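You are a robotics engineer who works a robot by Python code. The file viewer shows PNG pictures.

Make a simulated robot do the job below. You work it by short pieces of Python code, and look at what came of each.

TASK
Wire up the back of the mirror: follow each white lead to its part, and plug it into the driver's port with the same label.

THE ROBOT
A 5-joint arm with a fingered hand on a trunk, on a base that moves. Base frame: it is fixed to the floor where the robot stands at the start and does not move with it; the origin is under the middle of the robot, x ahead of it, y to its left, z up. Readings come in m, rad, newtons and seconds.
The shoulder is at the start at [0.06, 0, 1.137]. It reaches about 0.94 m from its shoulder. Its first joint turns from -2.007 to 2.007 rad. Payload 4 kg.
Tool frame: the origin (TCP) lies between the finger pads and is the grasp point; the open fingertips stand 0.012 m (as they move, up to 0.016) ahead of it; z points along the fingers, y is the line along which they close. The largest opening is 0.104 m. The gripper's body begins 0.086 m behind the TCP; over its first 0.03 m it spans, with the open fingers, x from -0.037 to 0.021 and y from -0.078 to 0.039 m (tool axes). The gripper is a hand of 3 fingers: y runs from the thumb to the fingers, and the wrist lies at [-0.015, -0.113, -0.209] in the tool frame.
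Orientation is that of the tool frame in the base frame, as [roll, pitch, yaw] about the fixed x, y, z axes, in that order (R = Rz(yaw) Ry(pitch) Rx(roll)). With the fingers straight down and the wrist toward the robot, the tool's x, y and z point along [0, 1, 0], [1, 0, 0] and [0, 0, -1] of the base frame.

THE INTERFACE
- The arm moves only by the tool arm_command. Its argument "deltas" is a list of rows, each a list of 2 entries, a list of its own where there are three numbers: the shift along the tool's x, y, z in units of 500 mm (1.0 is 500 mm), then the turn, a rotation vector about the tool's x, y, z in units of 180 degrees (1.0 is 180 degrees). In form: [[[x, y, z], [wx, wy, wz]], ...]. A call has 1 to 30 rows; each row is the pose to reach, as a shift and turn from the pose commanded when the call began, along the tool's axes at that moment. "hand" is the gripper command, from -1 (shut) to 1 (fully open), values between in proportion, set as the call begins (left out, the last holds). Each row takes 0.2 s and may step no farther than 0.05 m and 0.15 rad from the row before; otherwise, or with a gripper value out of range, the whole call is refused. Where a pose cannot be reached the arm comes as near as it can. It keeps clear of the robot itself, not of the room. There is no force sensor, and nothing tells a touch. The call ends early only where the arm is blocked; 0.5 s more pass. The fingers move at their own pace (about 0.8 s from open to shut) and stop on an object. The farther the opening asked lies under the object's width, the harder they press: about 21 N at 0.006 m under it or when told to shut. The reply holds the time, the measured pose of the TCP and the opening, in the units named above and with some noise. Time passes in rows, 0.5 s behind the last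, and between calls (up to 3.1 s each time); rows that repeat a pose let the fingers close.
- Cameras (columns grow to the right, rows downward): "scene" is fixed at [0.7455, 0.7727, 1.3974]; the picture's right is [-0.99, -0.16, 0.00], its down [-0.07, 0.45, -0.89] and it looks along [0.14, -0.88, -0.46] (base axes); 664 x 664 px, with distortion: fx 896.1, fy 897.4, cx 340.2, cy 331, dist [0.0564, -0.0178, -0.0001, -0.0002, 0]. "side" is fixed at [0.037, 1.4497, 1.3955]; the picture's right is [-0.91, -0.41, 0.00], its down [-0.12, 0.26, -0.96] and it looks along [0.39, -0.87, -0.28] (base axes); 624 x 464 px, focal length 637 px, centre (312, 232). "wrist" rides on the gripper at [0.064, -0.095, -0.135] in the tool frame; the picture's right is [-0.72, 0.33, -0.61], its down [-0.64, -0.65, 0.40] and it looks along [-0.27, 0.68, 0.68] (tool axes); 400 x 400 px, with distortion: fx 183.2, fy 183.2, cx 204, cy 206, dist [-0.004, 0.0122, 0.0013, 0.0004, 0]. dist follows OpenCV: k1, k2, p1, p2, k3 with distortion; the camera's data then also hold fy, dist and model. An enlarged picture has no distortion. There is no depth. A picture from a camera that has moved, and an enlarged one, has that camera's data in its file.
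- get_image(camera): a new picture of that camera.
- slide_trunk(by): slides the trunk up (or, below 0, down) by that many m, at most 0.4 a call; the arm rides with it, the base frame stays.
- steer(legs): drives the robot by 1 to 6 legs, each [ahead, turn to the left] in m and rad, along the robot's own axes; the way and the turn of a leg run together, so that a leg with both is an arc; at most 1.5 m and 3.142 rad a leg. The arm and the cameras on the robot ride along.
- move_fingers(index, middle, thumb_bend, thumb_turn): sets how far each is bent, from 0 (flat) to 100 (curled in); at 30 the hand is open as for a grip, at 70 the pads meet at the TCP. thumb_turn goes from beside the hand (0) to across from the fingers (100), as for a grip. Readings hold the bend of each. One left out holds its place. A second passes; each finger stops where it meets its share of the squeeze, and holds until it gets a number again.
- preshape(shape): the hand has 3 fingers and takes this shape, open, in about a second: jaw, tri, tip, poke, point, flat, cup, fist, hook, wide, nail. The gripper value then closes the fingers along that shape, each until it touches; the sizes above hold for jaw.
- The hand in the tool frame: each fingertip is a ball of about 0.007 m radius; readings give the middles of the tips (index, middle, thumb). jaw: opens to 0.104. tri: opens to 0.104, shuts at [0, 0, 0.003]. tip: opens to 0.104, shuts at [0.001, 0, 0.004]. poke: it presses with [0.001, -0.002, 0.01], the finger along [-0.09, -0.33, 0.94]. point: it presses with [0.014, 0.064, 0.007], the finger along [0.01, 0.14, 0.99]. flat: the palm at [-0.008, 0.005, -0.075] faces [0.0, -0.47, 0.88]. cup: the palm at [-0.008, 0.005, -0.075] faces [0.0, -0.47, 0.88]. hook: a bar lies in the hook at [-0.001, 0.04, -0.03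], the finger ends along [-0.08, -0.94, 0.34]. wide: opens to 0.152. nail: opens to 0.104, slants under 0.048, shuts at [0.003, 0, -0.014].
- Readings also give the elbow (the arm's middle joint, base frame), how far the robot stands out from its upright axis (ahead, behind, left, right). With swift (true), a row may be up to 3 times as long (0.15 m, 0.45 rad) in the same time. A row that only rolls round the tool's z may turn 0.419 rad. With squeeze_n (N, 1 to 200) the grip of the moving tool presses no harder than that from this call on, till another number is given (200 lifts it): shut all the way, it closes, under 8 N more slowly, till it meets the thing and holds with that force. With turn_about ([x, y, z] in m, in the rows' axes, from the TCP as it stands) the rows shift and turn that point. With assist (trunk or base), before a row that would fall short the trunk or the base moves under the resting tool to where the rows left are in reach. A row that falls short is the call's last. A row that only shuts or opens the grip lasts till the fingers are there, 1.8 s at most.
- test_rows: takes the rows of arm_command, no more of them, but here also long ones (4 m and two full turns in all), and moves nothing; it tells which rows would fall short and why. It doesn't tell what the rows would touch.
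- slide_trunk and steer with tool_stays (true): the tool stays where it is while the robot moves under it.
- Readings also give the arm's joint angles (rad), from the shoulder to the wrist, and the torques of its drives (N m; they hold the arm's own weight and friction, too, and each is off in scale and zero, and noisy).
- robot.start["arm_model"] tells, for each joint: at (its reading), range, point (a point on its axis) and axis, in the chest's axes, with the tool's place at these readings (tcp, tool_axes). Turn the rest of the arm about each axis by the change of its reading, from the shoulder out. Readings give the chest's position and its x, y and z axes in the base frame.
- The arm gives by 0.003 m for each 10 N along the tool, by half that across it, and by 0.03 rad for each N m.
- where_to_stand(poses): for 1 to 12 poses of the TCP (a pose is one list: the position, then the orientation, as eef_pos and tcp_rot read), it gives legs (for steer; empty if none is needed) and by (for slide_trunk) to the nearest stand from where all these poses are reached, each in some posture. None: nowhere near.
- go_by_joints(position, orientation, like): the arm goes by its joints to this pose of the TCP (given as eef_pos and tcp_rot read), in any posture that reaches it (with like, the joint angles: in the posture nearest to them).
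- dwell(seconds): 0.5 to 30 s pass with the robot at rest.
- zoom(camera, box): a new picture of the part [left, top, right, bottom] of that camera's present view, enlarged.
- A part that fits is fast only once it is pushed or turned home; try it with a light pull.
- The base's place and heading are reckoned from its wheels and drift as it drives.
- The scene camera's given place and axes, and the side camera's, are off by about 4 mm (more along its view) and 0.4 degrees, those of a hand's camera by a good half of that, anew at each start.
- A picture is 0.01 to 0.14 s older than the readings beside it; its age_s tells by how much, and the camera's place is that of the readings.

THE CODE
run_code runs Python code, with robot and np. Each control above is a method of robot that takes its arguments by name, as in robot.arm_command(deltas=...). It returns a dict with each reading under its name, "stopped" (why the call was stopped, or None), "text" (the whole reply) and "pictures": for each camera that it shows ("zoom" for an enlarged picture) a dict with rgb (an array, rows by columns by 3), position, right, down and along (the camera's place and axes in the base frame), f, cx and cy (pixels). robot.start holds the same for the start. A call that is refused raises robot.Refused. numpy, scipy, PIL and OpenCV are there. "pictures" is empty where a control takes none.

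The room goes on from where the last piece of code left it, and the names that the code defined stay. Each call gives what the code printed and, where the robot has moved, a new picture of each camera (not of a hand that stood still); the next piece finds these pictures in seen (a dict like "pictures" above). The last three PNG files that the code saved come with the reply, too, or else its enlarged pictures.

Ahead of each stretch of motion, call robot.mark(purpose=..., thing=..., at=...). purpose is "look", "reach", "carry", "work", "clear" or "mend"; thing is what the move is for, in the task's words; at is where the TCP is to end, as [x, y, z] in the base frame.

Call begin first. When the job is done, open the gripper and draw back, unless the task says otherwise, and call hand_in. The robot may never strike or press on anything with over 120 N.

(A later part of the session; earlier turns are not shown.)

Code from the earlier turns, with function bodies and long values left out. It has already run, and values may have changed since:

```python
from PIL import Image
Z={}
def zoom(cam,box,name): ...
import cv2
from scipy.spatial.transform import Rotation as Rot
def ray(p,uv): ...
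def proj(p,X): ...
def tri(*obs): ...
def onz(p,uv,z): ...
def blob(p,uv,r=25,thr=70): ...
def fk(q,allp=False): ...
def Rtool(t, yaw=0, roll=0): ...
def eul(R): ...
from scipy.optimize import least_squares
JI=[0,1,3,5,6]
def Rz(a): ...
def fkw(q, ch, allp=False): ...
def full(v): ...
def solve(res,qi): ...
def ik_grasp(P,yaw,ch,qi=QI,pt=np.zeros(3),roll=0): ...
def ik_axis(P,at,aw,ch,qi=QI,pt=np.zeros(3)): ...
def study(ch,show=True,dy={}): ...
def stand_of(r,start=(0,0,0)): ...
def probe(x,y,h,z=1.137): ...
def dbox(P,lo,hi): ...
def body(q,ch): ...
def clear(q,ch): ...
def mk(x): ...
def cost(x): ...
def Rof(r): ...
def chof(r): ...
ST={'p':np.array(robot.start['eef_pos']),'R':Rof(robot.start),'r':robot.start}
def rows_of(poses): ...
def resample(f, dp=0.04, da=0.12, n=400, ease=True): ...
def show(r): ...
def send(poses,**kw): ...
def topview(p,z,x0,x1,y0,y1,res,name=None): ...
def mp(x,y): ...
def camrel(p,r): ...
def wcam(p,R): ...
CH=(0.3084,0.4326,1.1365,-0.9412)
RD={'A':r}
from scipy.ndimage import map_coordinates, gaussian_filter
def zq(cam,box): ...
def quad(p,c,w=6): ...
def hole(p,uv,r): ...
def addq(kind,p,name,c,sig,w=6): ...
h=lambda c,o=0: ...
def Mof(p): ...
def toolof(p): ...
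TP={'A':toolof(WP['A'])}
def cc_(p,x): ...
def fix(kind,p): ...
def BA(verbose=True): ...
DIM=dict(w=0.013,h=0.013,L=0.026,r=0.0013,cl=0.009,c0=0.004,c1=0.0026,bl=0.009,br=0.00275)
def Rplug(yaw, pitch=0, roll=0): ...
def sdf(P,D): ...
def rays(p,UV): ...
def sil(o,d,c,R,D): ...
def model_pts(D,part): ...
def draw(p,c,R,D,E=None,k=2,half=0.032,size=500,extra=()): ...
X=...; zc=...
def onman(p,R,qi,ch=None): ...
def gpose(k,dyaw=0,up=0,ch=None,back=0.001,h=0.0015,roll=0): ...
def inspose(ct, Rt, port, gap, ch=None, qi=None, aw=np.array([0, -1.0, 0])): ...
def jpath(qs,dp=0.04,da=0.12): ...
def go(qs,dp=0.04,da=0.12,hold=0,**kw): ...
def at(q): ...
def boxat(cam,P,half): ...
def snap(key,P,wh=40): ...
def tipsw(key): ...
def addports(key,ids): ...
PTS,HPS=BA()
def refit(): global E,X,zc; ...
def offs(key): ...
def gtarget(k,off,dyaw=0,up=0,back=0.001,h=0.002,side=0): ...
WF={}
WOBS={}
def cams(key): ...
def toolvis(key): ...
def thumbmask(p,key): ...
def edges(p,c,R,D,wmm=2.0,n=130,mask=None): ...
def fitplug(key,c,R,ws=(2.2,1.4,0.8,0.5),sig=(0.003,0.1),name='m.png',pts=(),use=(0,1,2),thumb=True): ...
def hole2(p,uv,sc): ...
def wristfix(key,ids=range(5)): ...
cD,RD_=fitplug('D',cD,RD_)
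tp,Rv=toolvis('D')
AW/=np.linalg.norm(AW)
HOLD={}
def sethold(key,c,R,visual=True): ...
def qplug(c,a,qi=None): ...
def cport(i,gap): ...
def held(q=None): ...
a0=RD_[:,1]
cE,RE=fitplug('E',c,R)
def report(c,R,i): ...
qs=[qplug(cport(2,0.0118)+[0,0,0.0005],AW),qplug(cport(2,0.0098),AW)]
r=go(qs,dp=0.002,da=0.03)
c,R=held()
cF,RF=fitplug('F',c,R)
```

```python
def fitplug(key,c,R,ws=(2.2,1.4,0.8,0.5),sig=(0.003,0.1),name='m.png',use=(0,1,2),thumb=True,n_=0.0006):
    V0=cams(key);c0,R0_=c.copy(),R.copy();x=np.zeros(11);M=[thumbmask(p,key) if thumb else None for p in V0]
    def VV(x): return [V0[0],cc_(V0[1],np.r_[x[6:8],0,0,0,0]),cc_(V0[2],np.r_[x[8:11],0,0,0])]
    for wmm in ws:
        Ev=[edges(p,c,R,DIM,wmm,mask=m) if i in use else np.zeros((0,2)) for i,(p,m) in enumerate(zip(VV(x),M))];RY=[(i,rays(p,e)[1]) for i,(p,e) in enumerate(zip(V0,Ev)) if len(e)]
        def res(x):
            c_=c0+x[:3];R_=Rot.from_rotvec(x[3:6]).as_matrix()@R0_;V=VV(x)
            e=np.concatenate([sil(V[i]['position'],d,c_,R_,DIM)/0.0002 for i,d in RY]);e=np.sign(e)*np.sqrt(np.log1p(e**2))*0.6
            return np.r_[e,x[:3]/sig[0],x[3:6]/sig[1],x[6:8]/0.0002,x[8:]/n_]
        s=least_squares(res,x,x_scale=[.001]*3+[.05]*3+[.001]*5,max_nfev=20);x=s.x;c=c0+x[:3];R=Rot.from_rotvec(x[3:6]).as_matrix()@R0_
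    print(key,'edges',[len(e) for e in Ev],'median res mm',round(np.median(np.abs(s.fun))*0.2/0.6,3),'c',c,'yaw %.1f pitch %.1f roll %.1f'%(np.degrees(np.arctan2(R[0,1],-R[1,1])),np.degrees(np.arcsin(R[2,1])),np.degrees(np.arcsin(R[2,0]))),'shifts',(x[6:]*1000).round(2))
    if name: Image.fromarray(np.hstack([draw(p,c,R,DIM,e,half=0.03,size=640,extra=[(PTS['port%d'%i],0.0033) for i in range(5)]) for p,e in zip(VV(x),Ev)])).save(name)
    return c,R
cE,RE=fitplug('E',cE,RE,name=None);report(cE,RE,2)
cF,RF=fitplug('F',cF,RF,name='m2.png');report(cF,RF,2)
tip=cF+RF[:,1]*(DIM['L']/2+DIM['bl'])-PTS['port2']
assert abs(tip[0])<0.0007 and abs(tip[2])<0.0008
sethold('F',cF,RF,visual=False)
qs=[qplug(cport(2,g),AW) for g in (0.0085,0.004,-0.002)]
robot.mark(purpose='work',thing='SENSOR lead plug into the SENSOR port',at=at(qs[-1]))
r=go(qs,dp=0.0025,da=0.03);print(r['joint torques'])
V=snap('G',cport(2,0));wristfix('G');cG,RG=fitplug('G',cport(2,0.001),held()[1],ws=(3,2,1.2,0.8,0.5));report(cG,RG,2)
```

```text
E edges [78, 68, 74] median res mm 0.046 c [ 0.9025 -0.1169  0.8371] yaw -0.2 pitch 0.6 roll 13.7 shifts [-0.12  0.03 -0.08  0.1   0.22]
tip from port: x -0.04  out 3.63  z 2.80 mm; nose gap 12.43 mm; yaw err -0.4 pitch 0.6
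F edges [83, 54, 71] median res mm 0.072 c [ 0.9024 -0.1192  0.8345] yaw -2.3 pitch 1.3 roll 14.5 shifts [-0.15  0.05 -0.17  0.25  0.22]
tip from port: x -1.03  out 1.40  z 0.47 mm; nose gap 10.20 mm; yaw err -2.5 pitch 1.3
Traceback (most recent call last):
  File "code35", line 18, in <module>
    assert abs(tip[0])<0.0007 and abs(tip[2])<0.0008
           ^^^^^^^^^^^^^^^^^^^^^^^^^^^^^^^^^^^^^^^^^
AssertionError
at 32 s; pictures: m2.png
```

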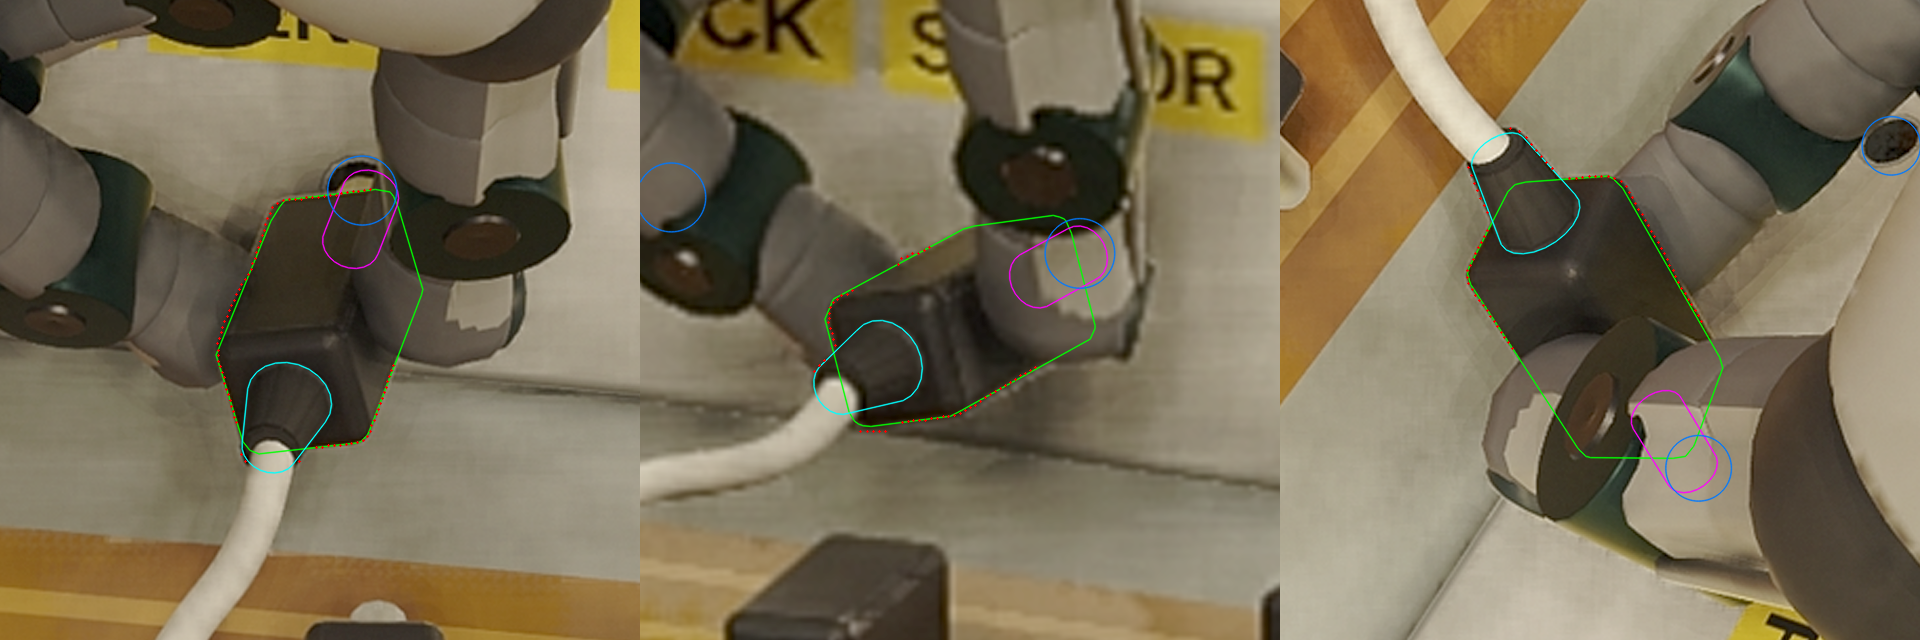

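```python
def crop(p,P,half,size,gam=0.6):
    uv=proj(p,P)[0];sc=p['f']/((P-p['position'])@p['along']);k=size/(2*half*sc)
    A=np.array([[k,0,size/2-k*uv[0]],[0,k,size/2-k*uv[1]]]);im=cv2.warpAffine(p['rgb'],A,(size,size),flags=cv2.INTER_CUBIC)
    return (255*(im/255.)**gam).astype(np.uint8)
def wcrop(key,size=640):
    p=fix('wrist',Z[key+'wrist']);return crop(p,TP[key][0]+TP[key][1]@np.array([0.003,0,0.004]),0.024,size)
ims=[np.hstack([crop(fix('scene',Z[k_+'scene']),c_+[0,-0.004,0.003],0.02,640),wcrop(k_)]) for k_,c_ in(('E',cE),('F',cF))]
im=np.vstack(ims)
for x in range(0,1280,80): im[:,x,:]=im[:,x,:]//2+np.array([0,60,120],np.uint8)
for y in range(0,1280,80): im[y,:,:]=im[y,:,:]//2+np.array([0,60,120],np.uint8)
Image.fromarray(im).save('m.png');print(RD['E']['fingertips'],RD['F']['fingertips'],RD['E']['joint torques'],RD['F']['joint torques'])
```

```text
[[0.0007, 0.0113, 0.0036], [-0.0075, -0.0016, -0.0588], [-0.0002, -0.0125, 0.0037]] [[0.0007, 0.0113, 0.0036], [-0.0075, -0.0016, -0.0588], [0.0013, -0.0123, 0.0031]] [0.71, -21.82, -0.01, -8.06, 0.05, -0.46, -0.04] [0.66, -22.87, -0.19, -7.55, 0.04, -0.65, -0.05]
at 32 s; pictures: m.png
```

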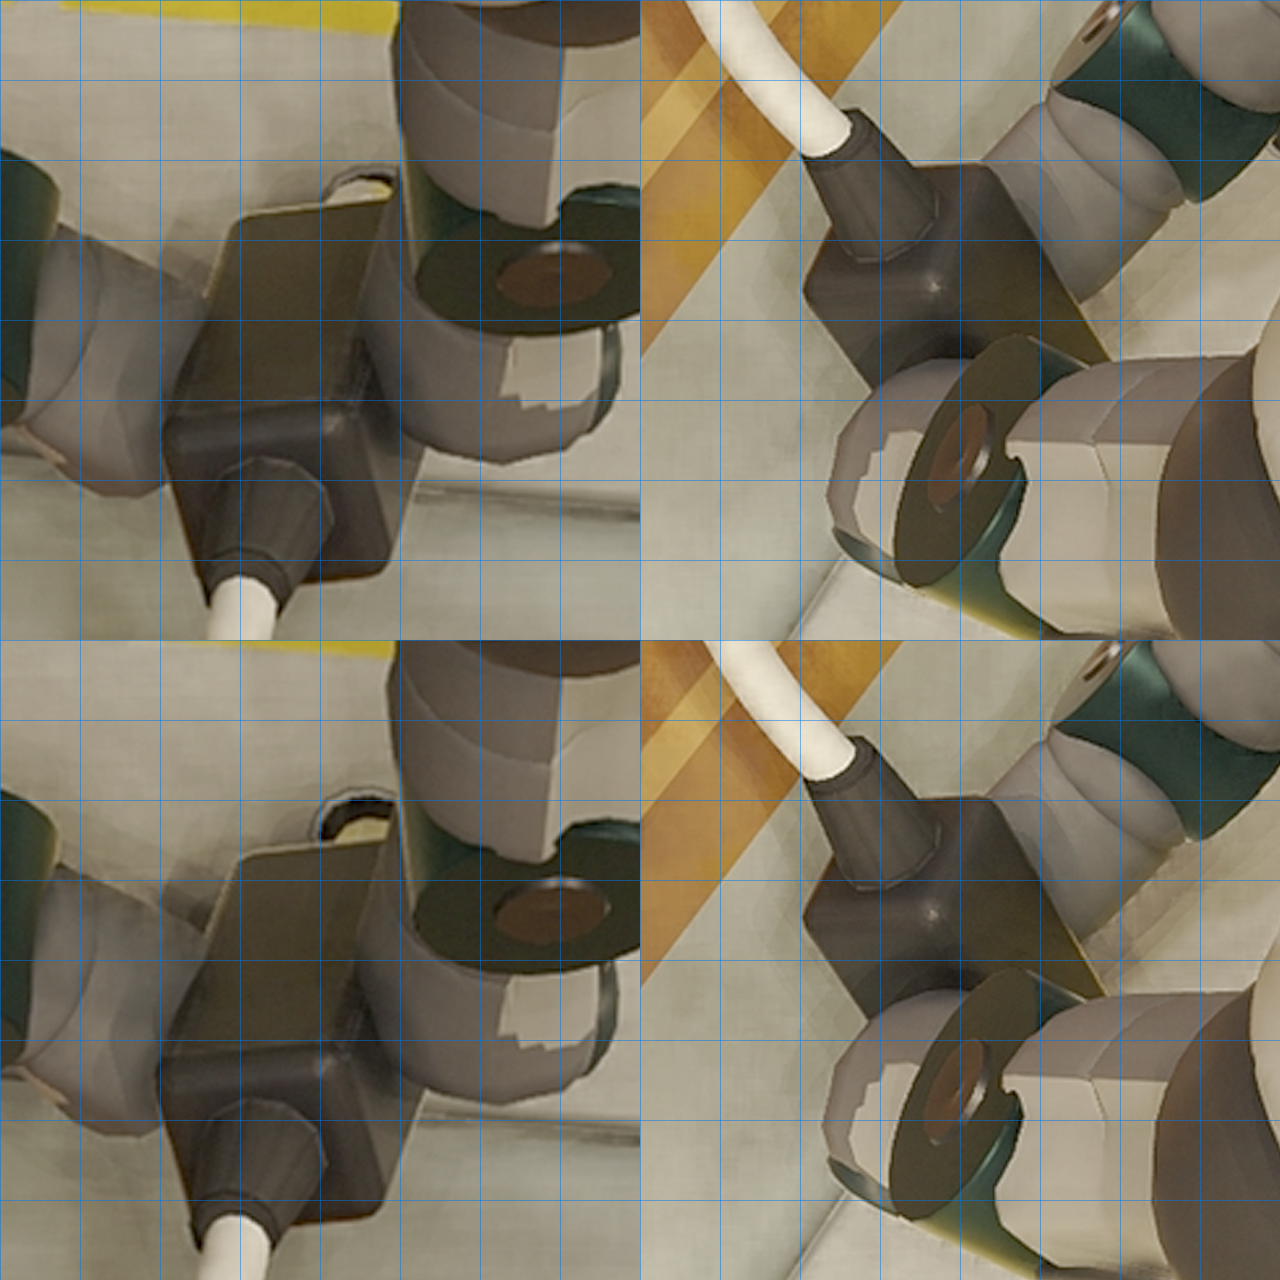

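```python
V=snap('F2',cF);wristfix('F2');cF,RF=fitplug('F2',cF,RF,ws=(1,0.6,0.5),name=None);report(cF,RF,2)
sethold('F2',cF,RF,visual=False)
qs=[qplug(cport(2,g),AW) for g in (0.0098,0.0085,0.004,-0.002)]
poses=jpath(qs[:1],0.002,0.03);q_=ST['q'];ST['q']=qs[0];poses+=jpath(qs[1:],0.0025,0.03);ST['q']=q_
print(len(poses),robot.test_rows(deltas=rows_of(poses))['text'])
robot.mark(purpose='work',thing='SENSOR lead plug into the SENSOR port',at=at(qs[-1]))
r=send(poses);ST['q']=qs[-1];print(r['joint torques'],r['fingertips'])
V=snap('G',cport(2,0));wristfix('G');cG,RG=fitplug('G',cport(2,0.001),held()[1],ws=(3,2,1.2,0.8,0.5));report(cG,RG,2)
```

```text
F2 tool - commanded [-1.4313  0.509   2.8679] [ 0.0284 -0.0482 -0.1821]
wristfix ports [3, 4] [0.4943 0.7008 1.2925] [-0.0085  0.0692  0.0299] res mm [ 0.03  0.16 -0.02 -0.14] | tool(vis)-commanded [-0.8599 -1.0048  2.6363]
F2 edges [80, 52, 72] median res mm 0.059 c [ 0.9022 -0.1192  0.8345] yaw -2.4 pitch 1.2 roll 14.6 shifts [-0.11  0.01 -0.15  0.3   0.22]
tip from port: x -1.23  out 1.42  z 0.47 mm; nose gap 10.22 mm; yaw err -2.7 pitch 1.2
10 every row is in reach
fingertips at the last pose, as now bent (base frame): [[0.912, -0.13, 0.832], [0.917, -0.112, 0.895], [0.89, -0.13, 0.84]]
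t 34.2 stopped None p [0.9044, -0.1246, 0.8391] rot [-2.812, 0.404, 1.735] w 0.0092 q [-0.229, 1.311, 0.0, 0.73, 0.0, 0.593, -0.941]
  off [0.2749 4.0004 1.2813] mm [ 0.3367  0.2657 -0.0031] deg
[6.79, -23.96, 0.08, -10.08, 0.06, -1.69, -0.41] [[0.0007, 0.0113, 0.0036], [-0.0075, -0.0016, -0.0588], [0.0039, -0.0096, 0.0016]]
G tool - commanded [1.1564 4.9662 1.8919] [ 0.3189  0.217  -0.0931]
wristfix ports [3, 4] [0.7406 1.0161 0.3834] [-0.0478  0.0639  0.0075] res mm [ 0.04  0.1  -0.02 -0.08] | tool(vis)-commanded [1.1546 3.5281 2.4254]
G edges [76, 55, 69] median res mm 0.08 c [ 0.9048 -0.1238  0.8339] yaw -6.9 pitch 2.6 roll 18.4 shifts [-0.08  0.05 -0.27  0.16  0.23]
tip from port: x -0.36  out -3.10  z 0.38 mm; nose gap 5.70 mm; yaw err -7.1 pitch 2.6
at 34 s; pictures: scene, wrist, side, m.png
```

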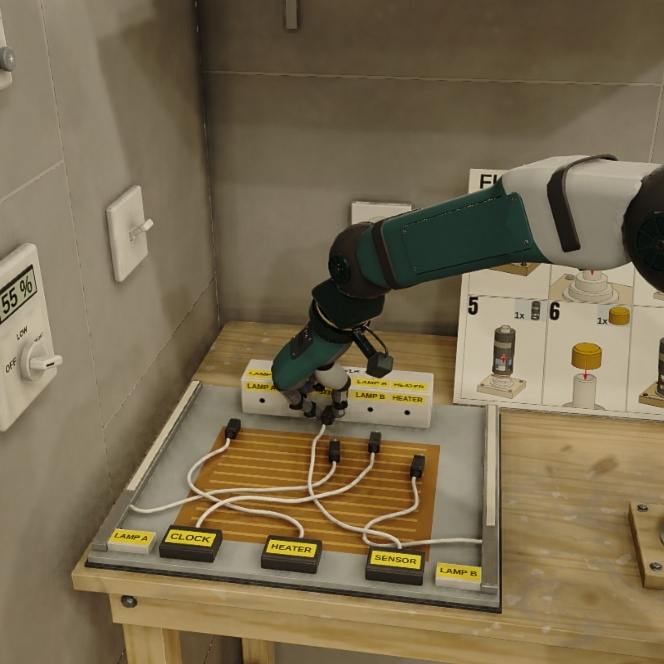

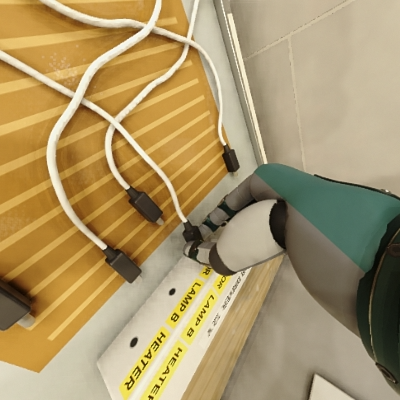

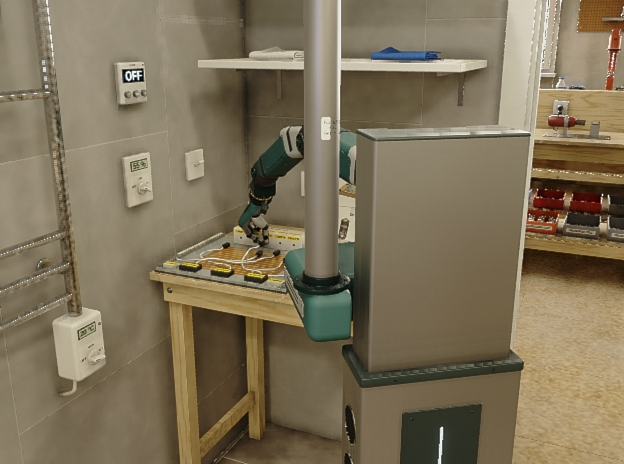

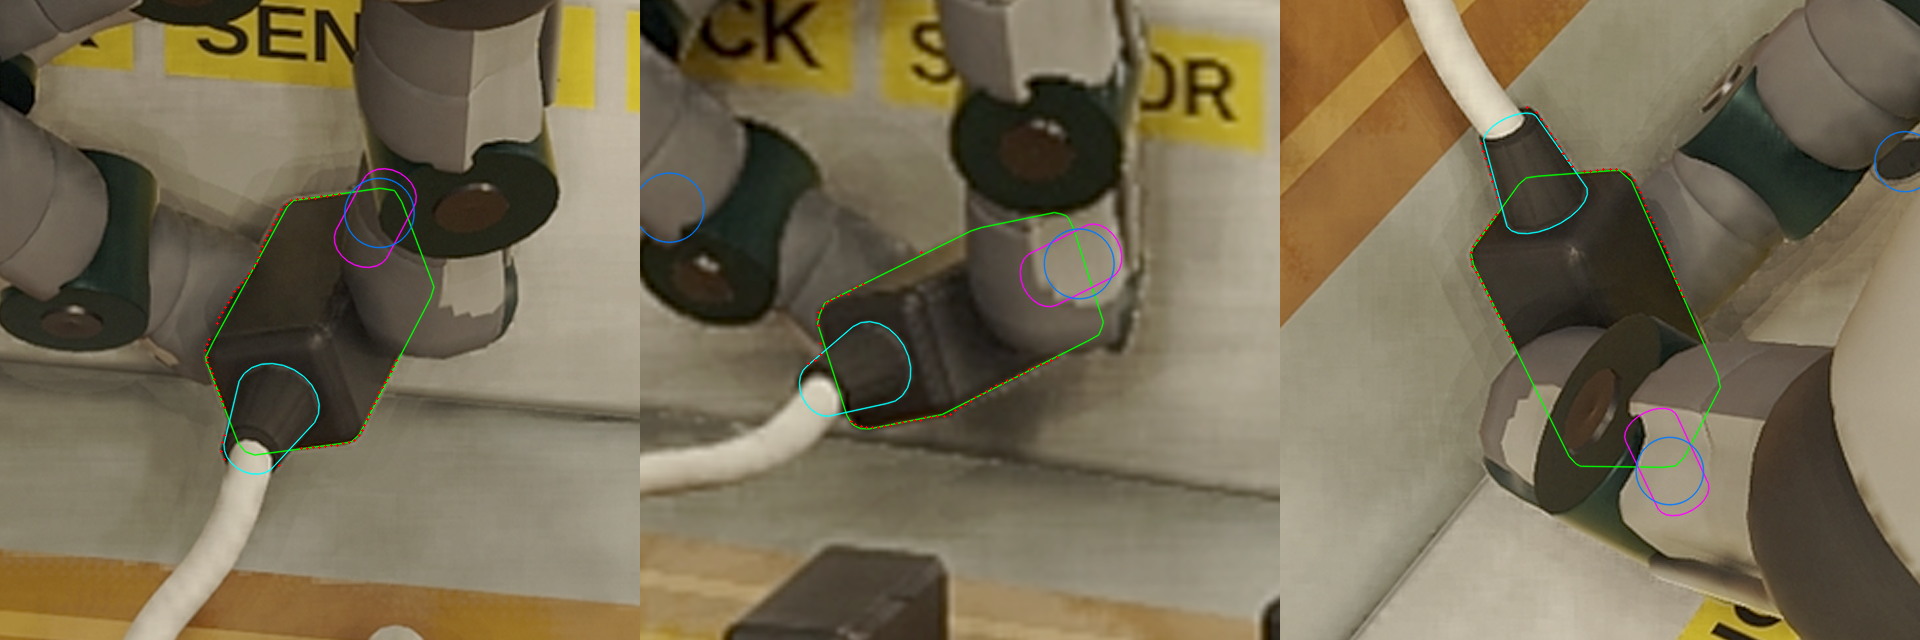

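```python
def nudge(d,dyaw=0):
    c,R=held();return qplug(c+np.array(d),Rz(np.radians(dyaw))@R[:,1])
q=nudge([-0.003,0,0.0005])
robot.mark(purpose='work',thing='SENSOR lead plug into the SENSOR port',at=at(q))
r=go([q],dp=0.0012,da=0.03);print(r['joint torques'],r['fingertips'])
V=snap('H',cport(2,0));wristfix('H');cH,RH=fitplug('H',cG+[-0.002,-0.002,0],Rz(0.08)@RG,ws=(3,2,1.2,0.8,0.5));report(cH,RH,2)
```

```text
t 35.2 stopped None p [0.902, -0.1248, 0.8403] rot [-2.812, 0.404, 1.735] w 0.0089 q [-0.229, 1.299, 0.0, 0.752, 0.0, 0.583, -0.942]
  off [0.8679 3.8004 1.9848] mm [ 0.3372  0.1446 -0.0035] deg
[7.31, -24.68, 0.06, -9.39, 0.05, -1.54, -0.42] [[0.0007, 0.0113, 0.0036], [-0.0075, -0.0016, -0.0588], [0.0009, -0.0095, 0.0025]]
H tool - commanded [2.0619 4.502  2.5954] [ 0.1909  0.1409 -0.0901]
wristfix ports [3, 4] [0.334  0.6724 0.6978] [-0.0221  0.0447  0.0171] res mm [ 0.01  0.1  -0.   -0.09] | tool(vis)-commanded [2.2245 3.4056 2.5263]
H edges [77, 60, 72] median res mm 0.084 c [ 0.9029 -0.1247  0.8347] yaw -2.4 pitch 0.8 roll 21.6 shifts [-0.13  0.09 -0.25  0.2   0.2 ]
tip from port: x -0.55  out -4.09  z 0.55 mm; nose gap 4.71 mm; yaw err -2.6 pitch 0.8
at 35 s; pictures: scene, wrist, side, m.png
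```

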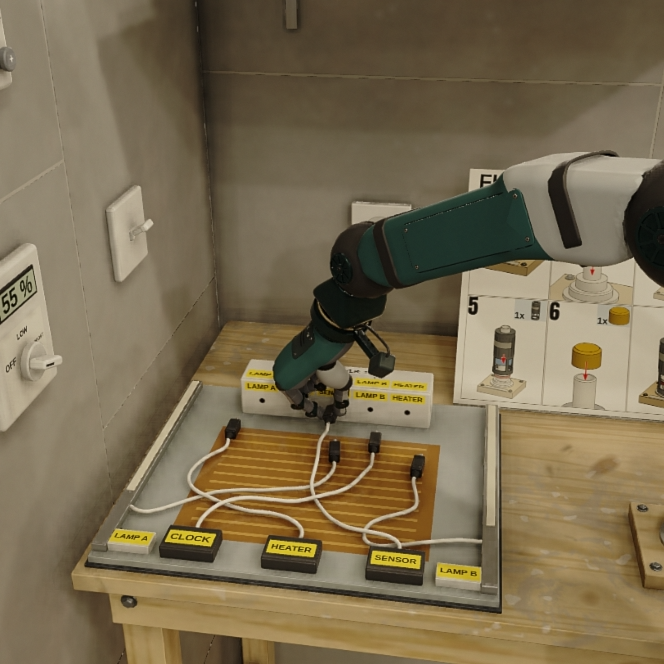

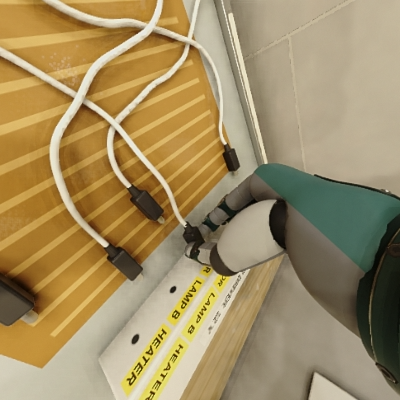

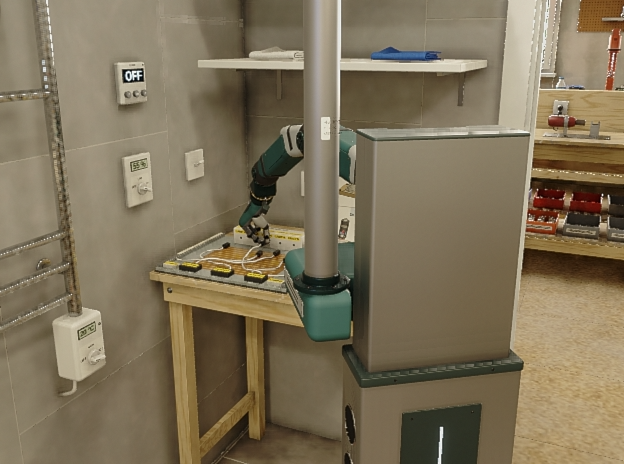

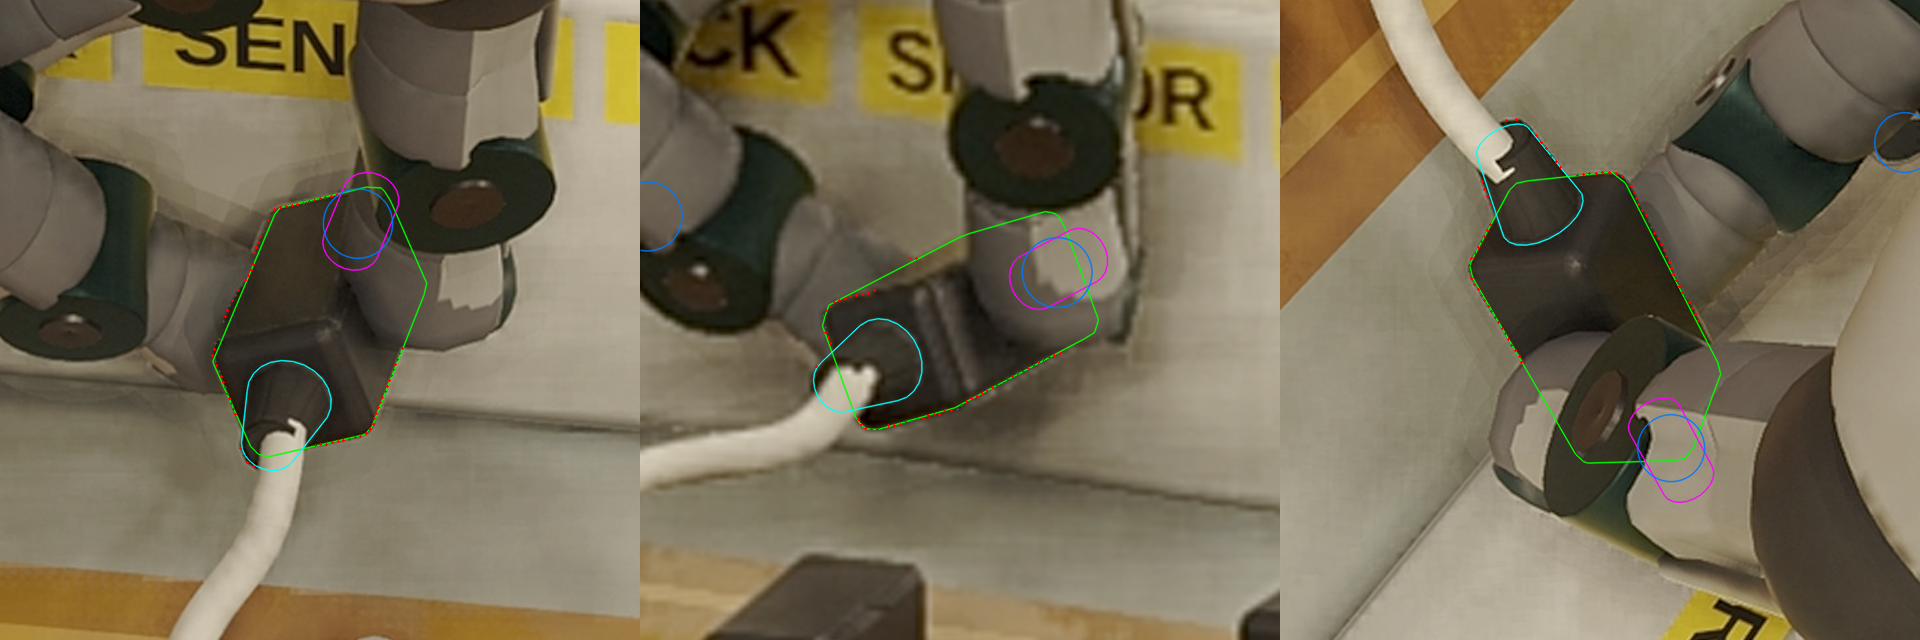

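```python
def force(r,ref):
    # rough reaction along +y from the torques of the vertical joint and the roll joint
    q=np.array(r['joint angles']);p,R,pts=fkw(q,CH,True);d=np.array(r['joint torques'])-np.array(ref['joint torques'])
    return round(d[0]/(p[0]-pts[0][0]),1),d[[1,3,5,6]].round(2)
q=nudge([-0.0009,-0.004,0.0])
robot.mark(purpose='work',thing='SENSOR lead plug into the SENSOR port',at=at(q))
r=go([q],dp=0.0015,da=0.03);print(force(r,RD['F']),r['fingertips'])
V=snap('I',cport(2,0));wristfix('I');cI,RI=fitplug('I',cH+[0,-0.003,0],RH,ws=(3,2,1.2,0.8,0.5));report(cI,RI,2)
```

```text
t 36.2 stopped None p [0.9013, -0.1293, 0.839] rot [-2.81, 0.407, 1.736] w 0.0088 q [-0.223, 1.307, 0.0, 0.735, 0.0, 0.592, -0.948]
  off [1.0552 3.3003 0.6913] mm [0.1512 0.0007 0.0078] deg
(np.float64(13.8), array([-1.47, -2.32, -0.85, -0.44])) [[0.0007, 0.0113, 0.0036], [-0.0075, -0.0016, -0.0588], [0.0002, -0.0097, 0.002]]
I tool - commanded [-0.2617  4.3215  1.05  ] [ 0.175   0.175  -0.1322]
wristfix ports [3, 4] [ 1.6968 -0.3365  0.7403] [0.0198 0.1235 0.0187] res mm [ 0.11  0.07 -0.07 -0.08] | tool(vis)-commanded [1.5855 3.4562 1.9722]
I edges [70, 56, 72] median res mm 0.064 c [ 0.9016 -0.129   0.8349] yaw 1.6 pitch 0.1 roll 24.2 shifts [-0.09  0.05 -0.01  0.13  0.07]
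tip from port: x -0.34  out -8.43  z 0.49 mm; nose gap 0.37 mm; yaw err 1.4 pitch 0.1
at 36 s; pictures: scene, wrist, side, m.png
```

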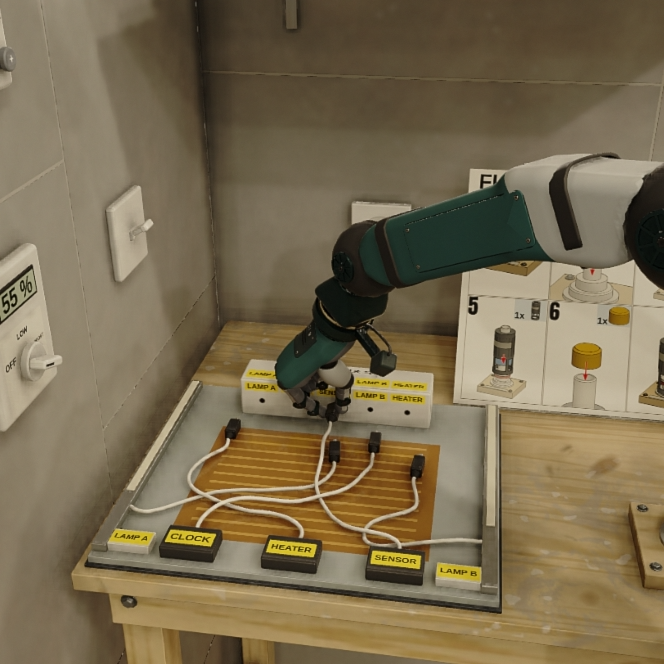

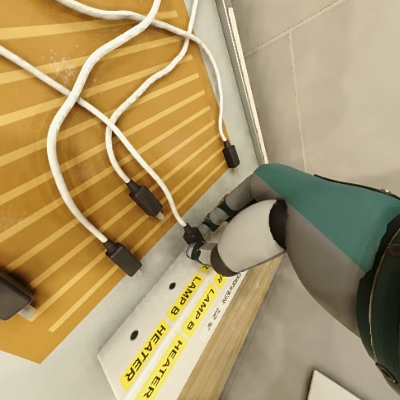

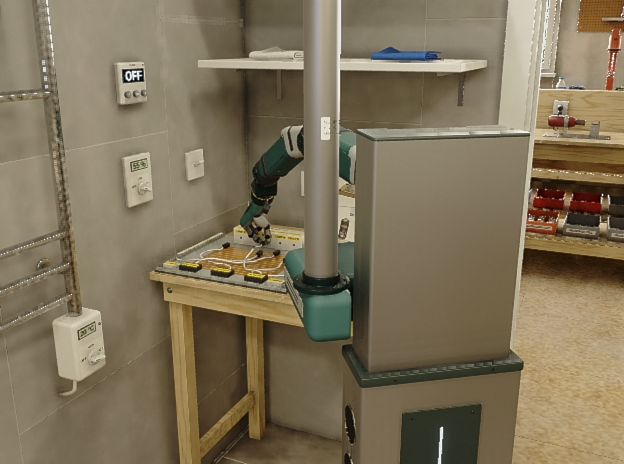

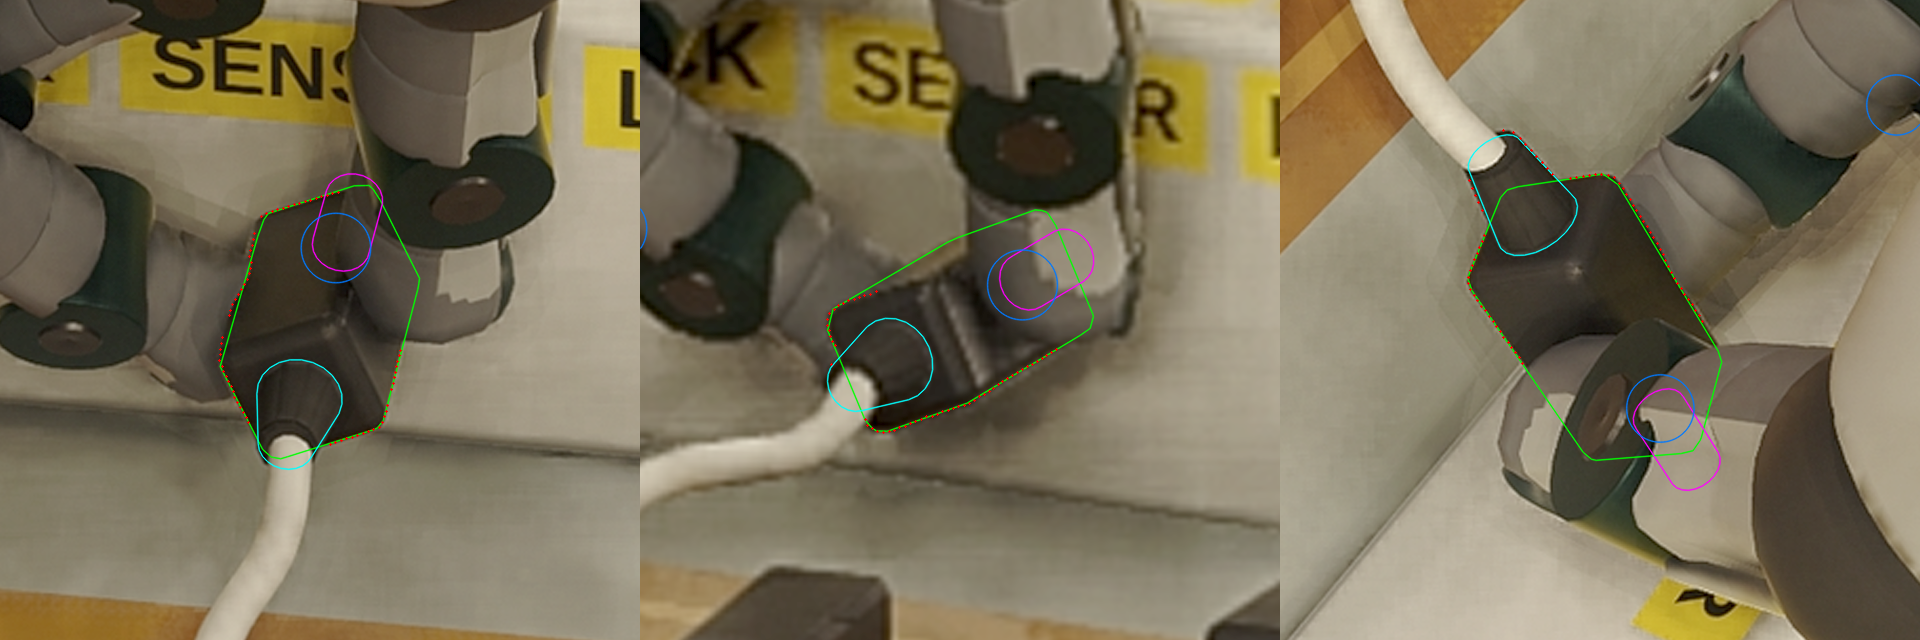

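```python
q=nudge([0.0,-0.002,0.0])
robot.mark(purpose='work',thing='SENSOR lead plug (press home)',at=at(q))
r=go([q],dp=0.0012,da=0.03);print(force(r,RD['F']),r['fingertips'])
V=snap('J',cport(2,0));wristfix('J');cJ,RJ=fitplug('J',cI,RI,ws=(2,1.2,0.8,0.5));report(cJ,RJ,2)
print('commanded plug centre - seated',(held()[0]-cport(2,0))*1000)
```

```text
t 36.9 stopped None p [0.9013, -0.1299, 0.8397] rot [-2.808, 0.405, 1.736] w 0.009 q [-0.222, 1.319, 0.0, 0.71, 0.0, 0.607, -0.949]
  off [1.05   4.7003 1.394 ] mm [ 0.2473  0.0329 -0.0378] deg
(np.float64(18.1), array([-1.59, -2.71, -1.36, -0.59])) [[0.0007, 0.0113, 0.0036], [-0.0075, -0.0016, -0.0588], [0.0014, -0.01, 0.0017]]
J tool - commanded [1.4323 5.3145 1.7123] [ 0.192   0.1812 -0.0806]
wristfix ports [3, 4] [0.4976 0.0629 0.2998] [-0.0086  0.055   0.035 ] res mm [ 0.08  0.07 -0.06 -0.07] | tool(vis)-commanded [1.9096 4.85   1.9785]
J edges [71, 57, 70] median res mm 0.064 c [ 0.9019 -0.1291  0.8348] yaw 0.7 pitch 0.5 roll 24.4 shifts [-0.08  0.05 -0.12  0.07  0.12]
tip from port: x -0.38  out -8.55  z 0.50 mm; nose gap 0.25 mm; yaw err 0.5 pitch 0.5
commanded plug centre - seated [-3.892 -8.     0.5  ]
at 37 s; pictures: scene, wrist, side, m.png
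```

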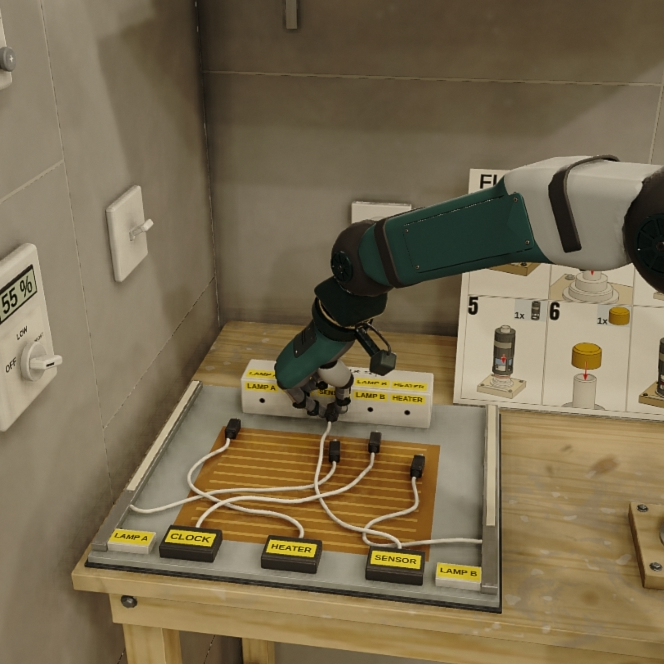

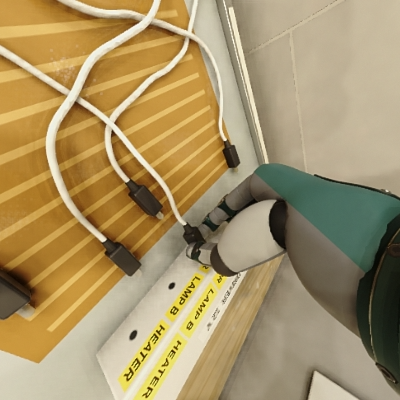

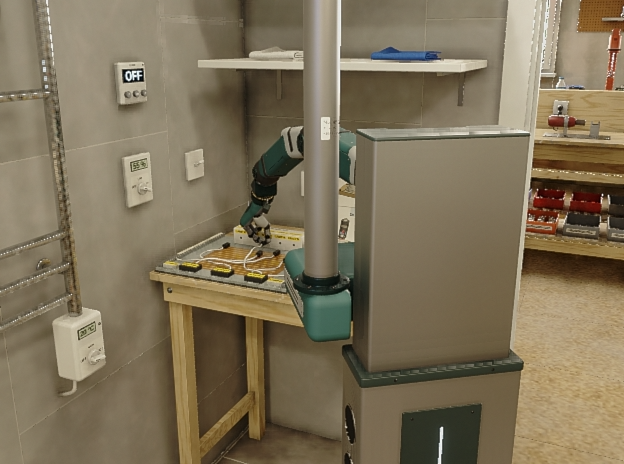

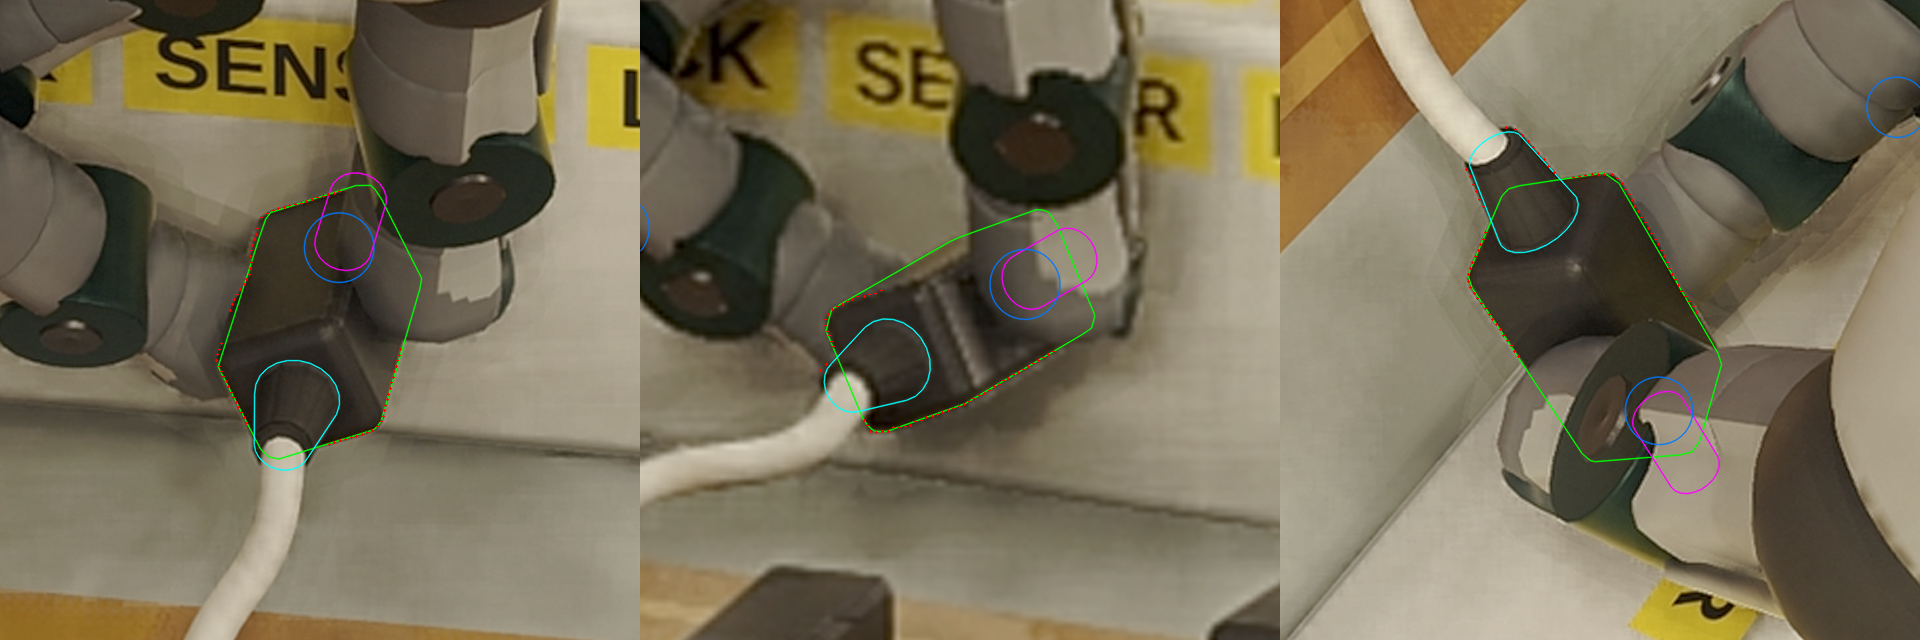

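```python
q=nudge([0.003,0.0085,0.0])
robot.mark(purpose='work',thing='SENSOR lead plug (light pull to check)',at=at(q))
r=go([q],dp=0.003,da=0.03);print(force(r,RD['F']),r['fingertips'])
V=snap('K',cport(2,0));wristfix('K');cK,RK=fitplug('K',cJ,RJ,ws=(2,1.2,0.8,0.5));report(cK,RK,2)
```

```text
t 38.1 stopped None p [0.9008, -0.1288, 0.8394] rot [-2.811, 0.405, 1.733] w 0.0086 q [-0.227, 1.304, 0.0, 0.742, 0.0, 0.586, -0.942]
  off [-2.4205 -2.6996  1.0789] mm [ 0.2717  0.3883 -0.1404] deg
(np.float64(1.0), array([-0.07, -0.46,  0.33, -0.06])) [[0.0015, 0.0108, 0.0044], [-0.0075, -0.0016, -0.0588], [0.0005, -0.0113, 0.0019]]
K tool - commanded [-1.7927 -0.6811  1.7908] [ 0.3167  0.2999 -0.2198]
wristfix ports [3, 4] [1.3131 0.4546 1.0665] [-0.0031  0.0973 -0.0027] res mm [ 0.03  0.1  -0.   -0.09] | tool(vis)-commanded [-0.5936 -2.2023  2.2613]
K edges [79, 62, 71] median res mm 0.061 c [ 0.9018 -0.129   0.8348] yaw 0.9 pitch 0.5 roll 23.9 shifts [-0.08  0.02 -0.23  0.16  0.14]
tip from port: x -0.42  out -8.45  z 0.54 mm; nose gap 0.35 mm; yaw err 0.6 pitch 0.5
at 38 s; pictures: scene, wrist, side, m.png
```

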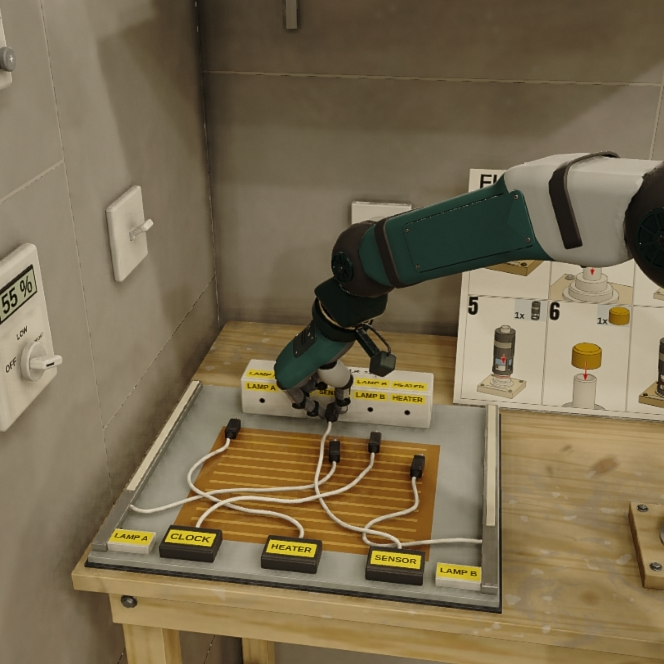

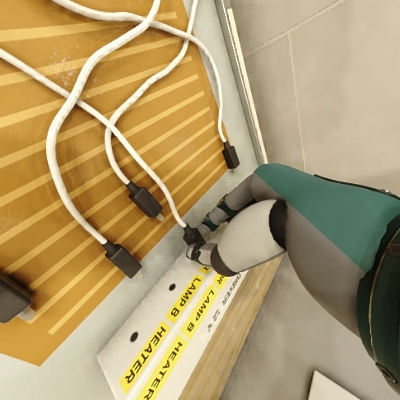

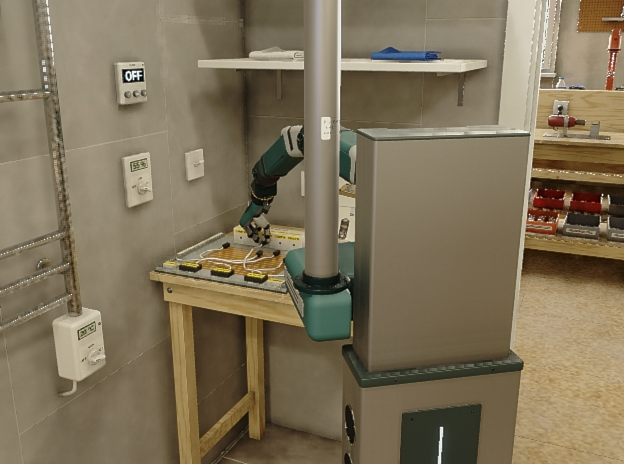

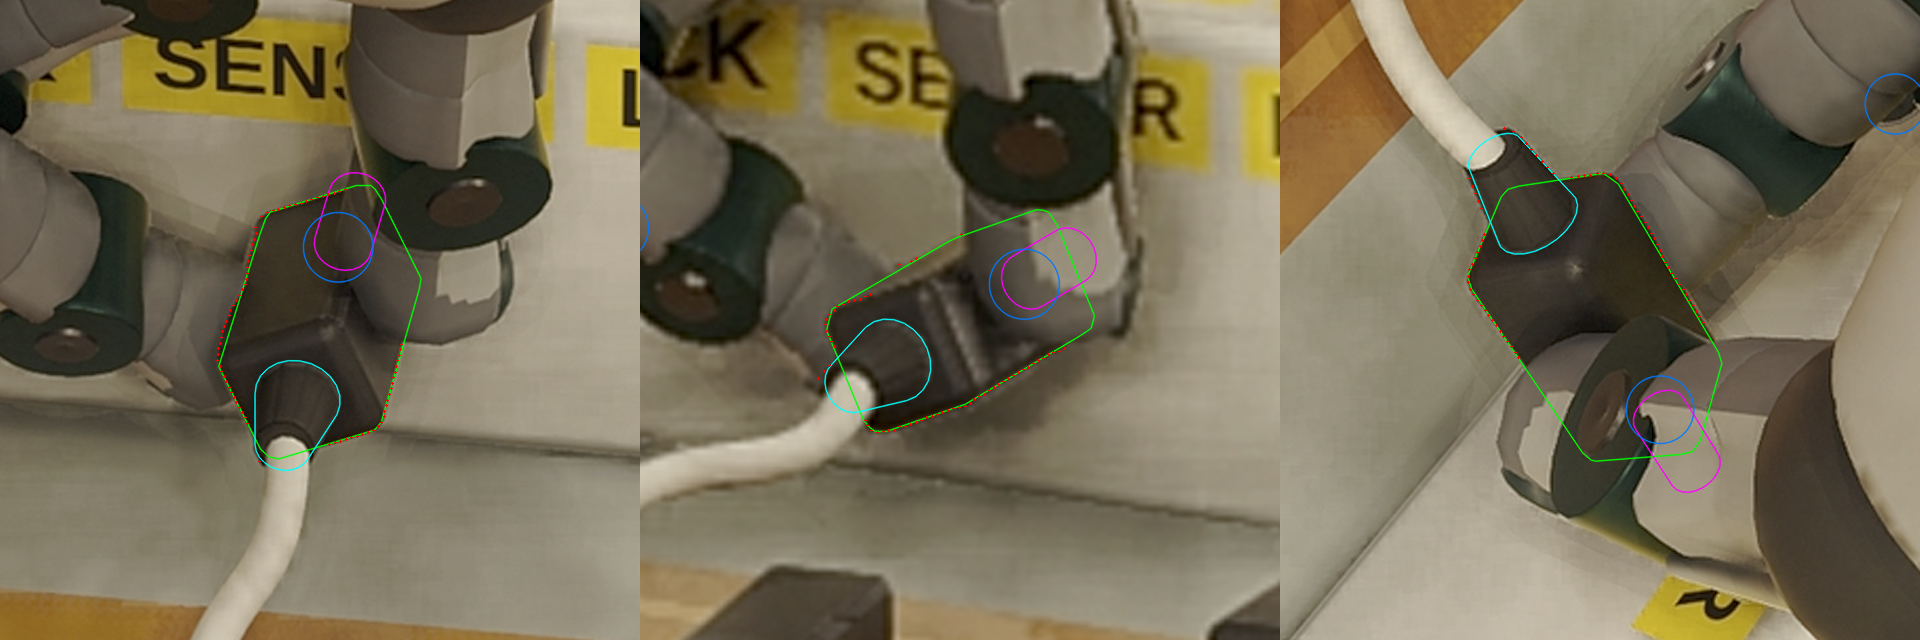

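```python
q=nudge([0.0005,0.002,0.0])
robot.mark(purpose='work',thing='SENSOR lead plug (light pull to check)',at=at(q))
r=go([q],dp=0.003,da=0.03);print(force(r,RD['F']),r['fingertips'])
V=snap('L',cport(2,0));wristfix('L');cL,RL=fitplug('L',cK,RK,ws=(2,1.2,0.8,0.5));report(cL,RL,2)
Z['L3']=zq('scene',boxat('scene',np.r_[X[3][:2],zc],70));Image.fromarray(Z['L3']['rgb']).save('m2.png')
```

```text
t 38.7 stopped None p [0.9025, -0.1278, 0.8398] rot [-2.815, 0.404, 1.731] w 0.0085 q [-0.227, 1.302, 0.0, 0.745, 0.0, 0.585, -0.941]
  off [-1.2138 -3.6995  1.4756] mm [ 0.3621  0.3043 -0.1636] deg
(np.float64(-6.5), array([-0.12, -0.04,  0.53,  0.18])) [[0.0015, 0.0108, 0.0044], [-0.0075, -0.0016, -0.0588], [0.0005, -0.0113, 0.0019]]
L tool - commanded [-1.8906 -2.1416  1.8085] [ 0.3751  0.383  -0.2042]
wristfix ports [3, 4] [1.2939 0.4568 1.0146] [-0.004   0.0951 -0.0038] res mm [ 0.03  0.1  -0.   -0.09] | tool(vis)-commanded [-0.7363 -3.6304  2.2965]
L edges [78, 59, 70] median res mm 0.066 c [ 0.9018 -0.1291  0.8349] yaw 0.9 pitch 0.3 roll 24.1 shifts [-0.05 -0.01 -0.2   0.18  0.11]
tip from port: x -0.40  out -8.51  z 0.47 mm; nose gap 0.29 mm; yaw err 0.7 pitch 0.3
at 39 s; pictures: scene, wrist, side, m.png, m2.png
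```

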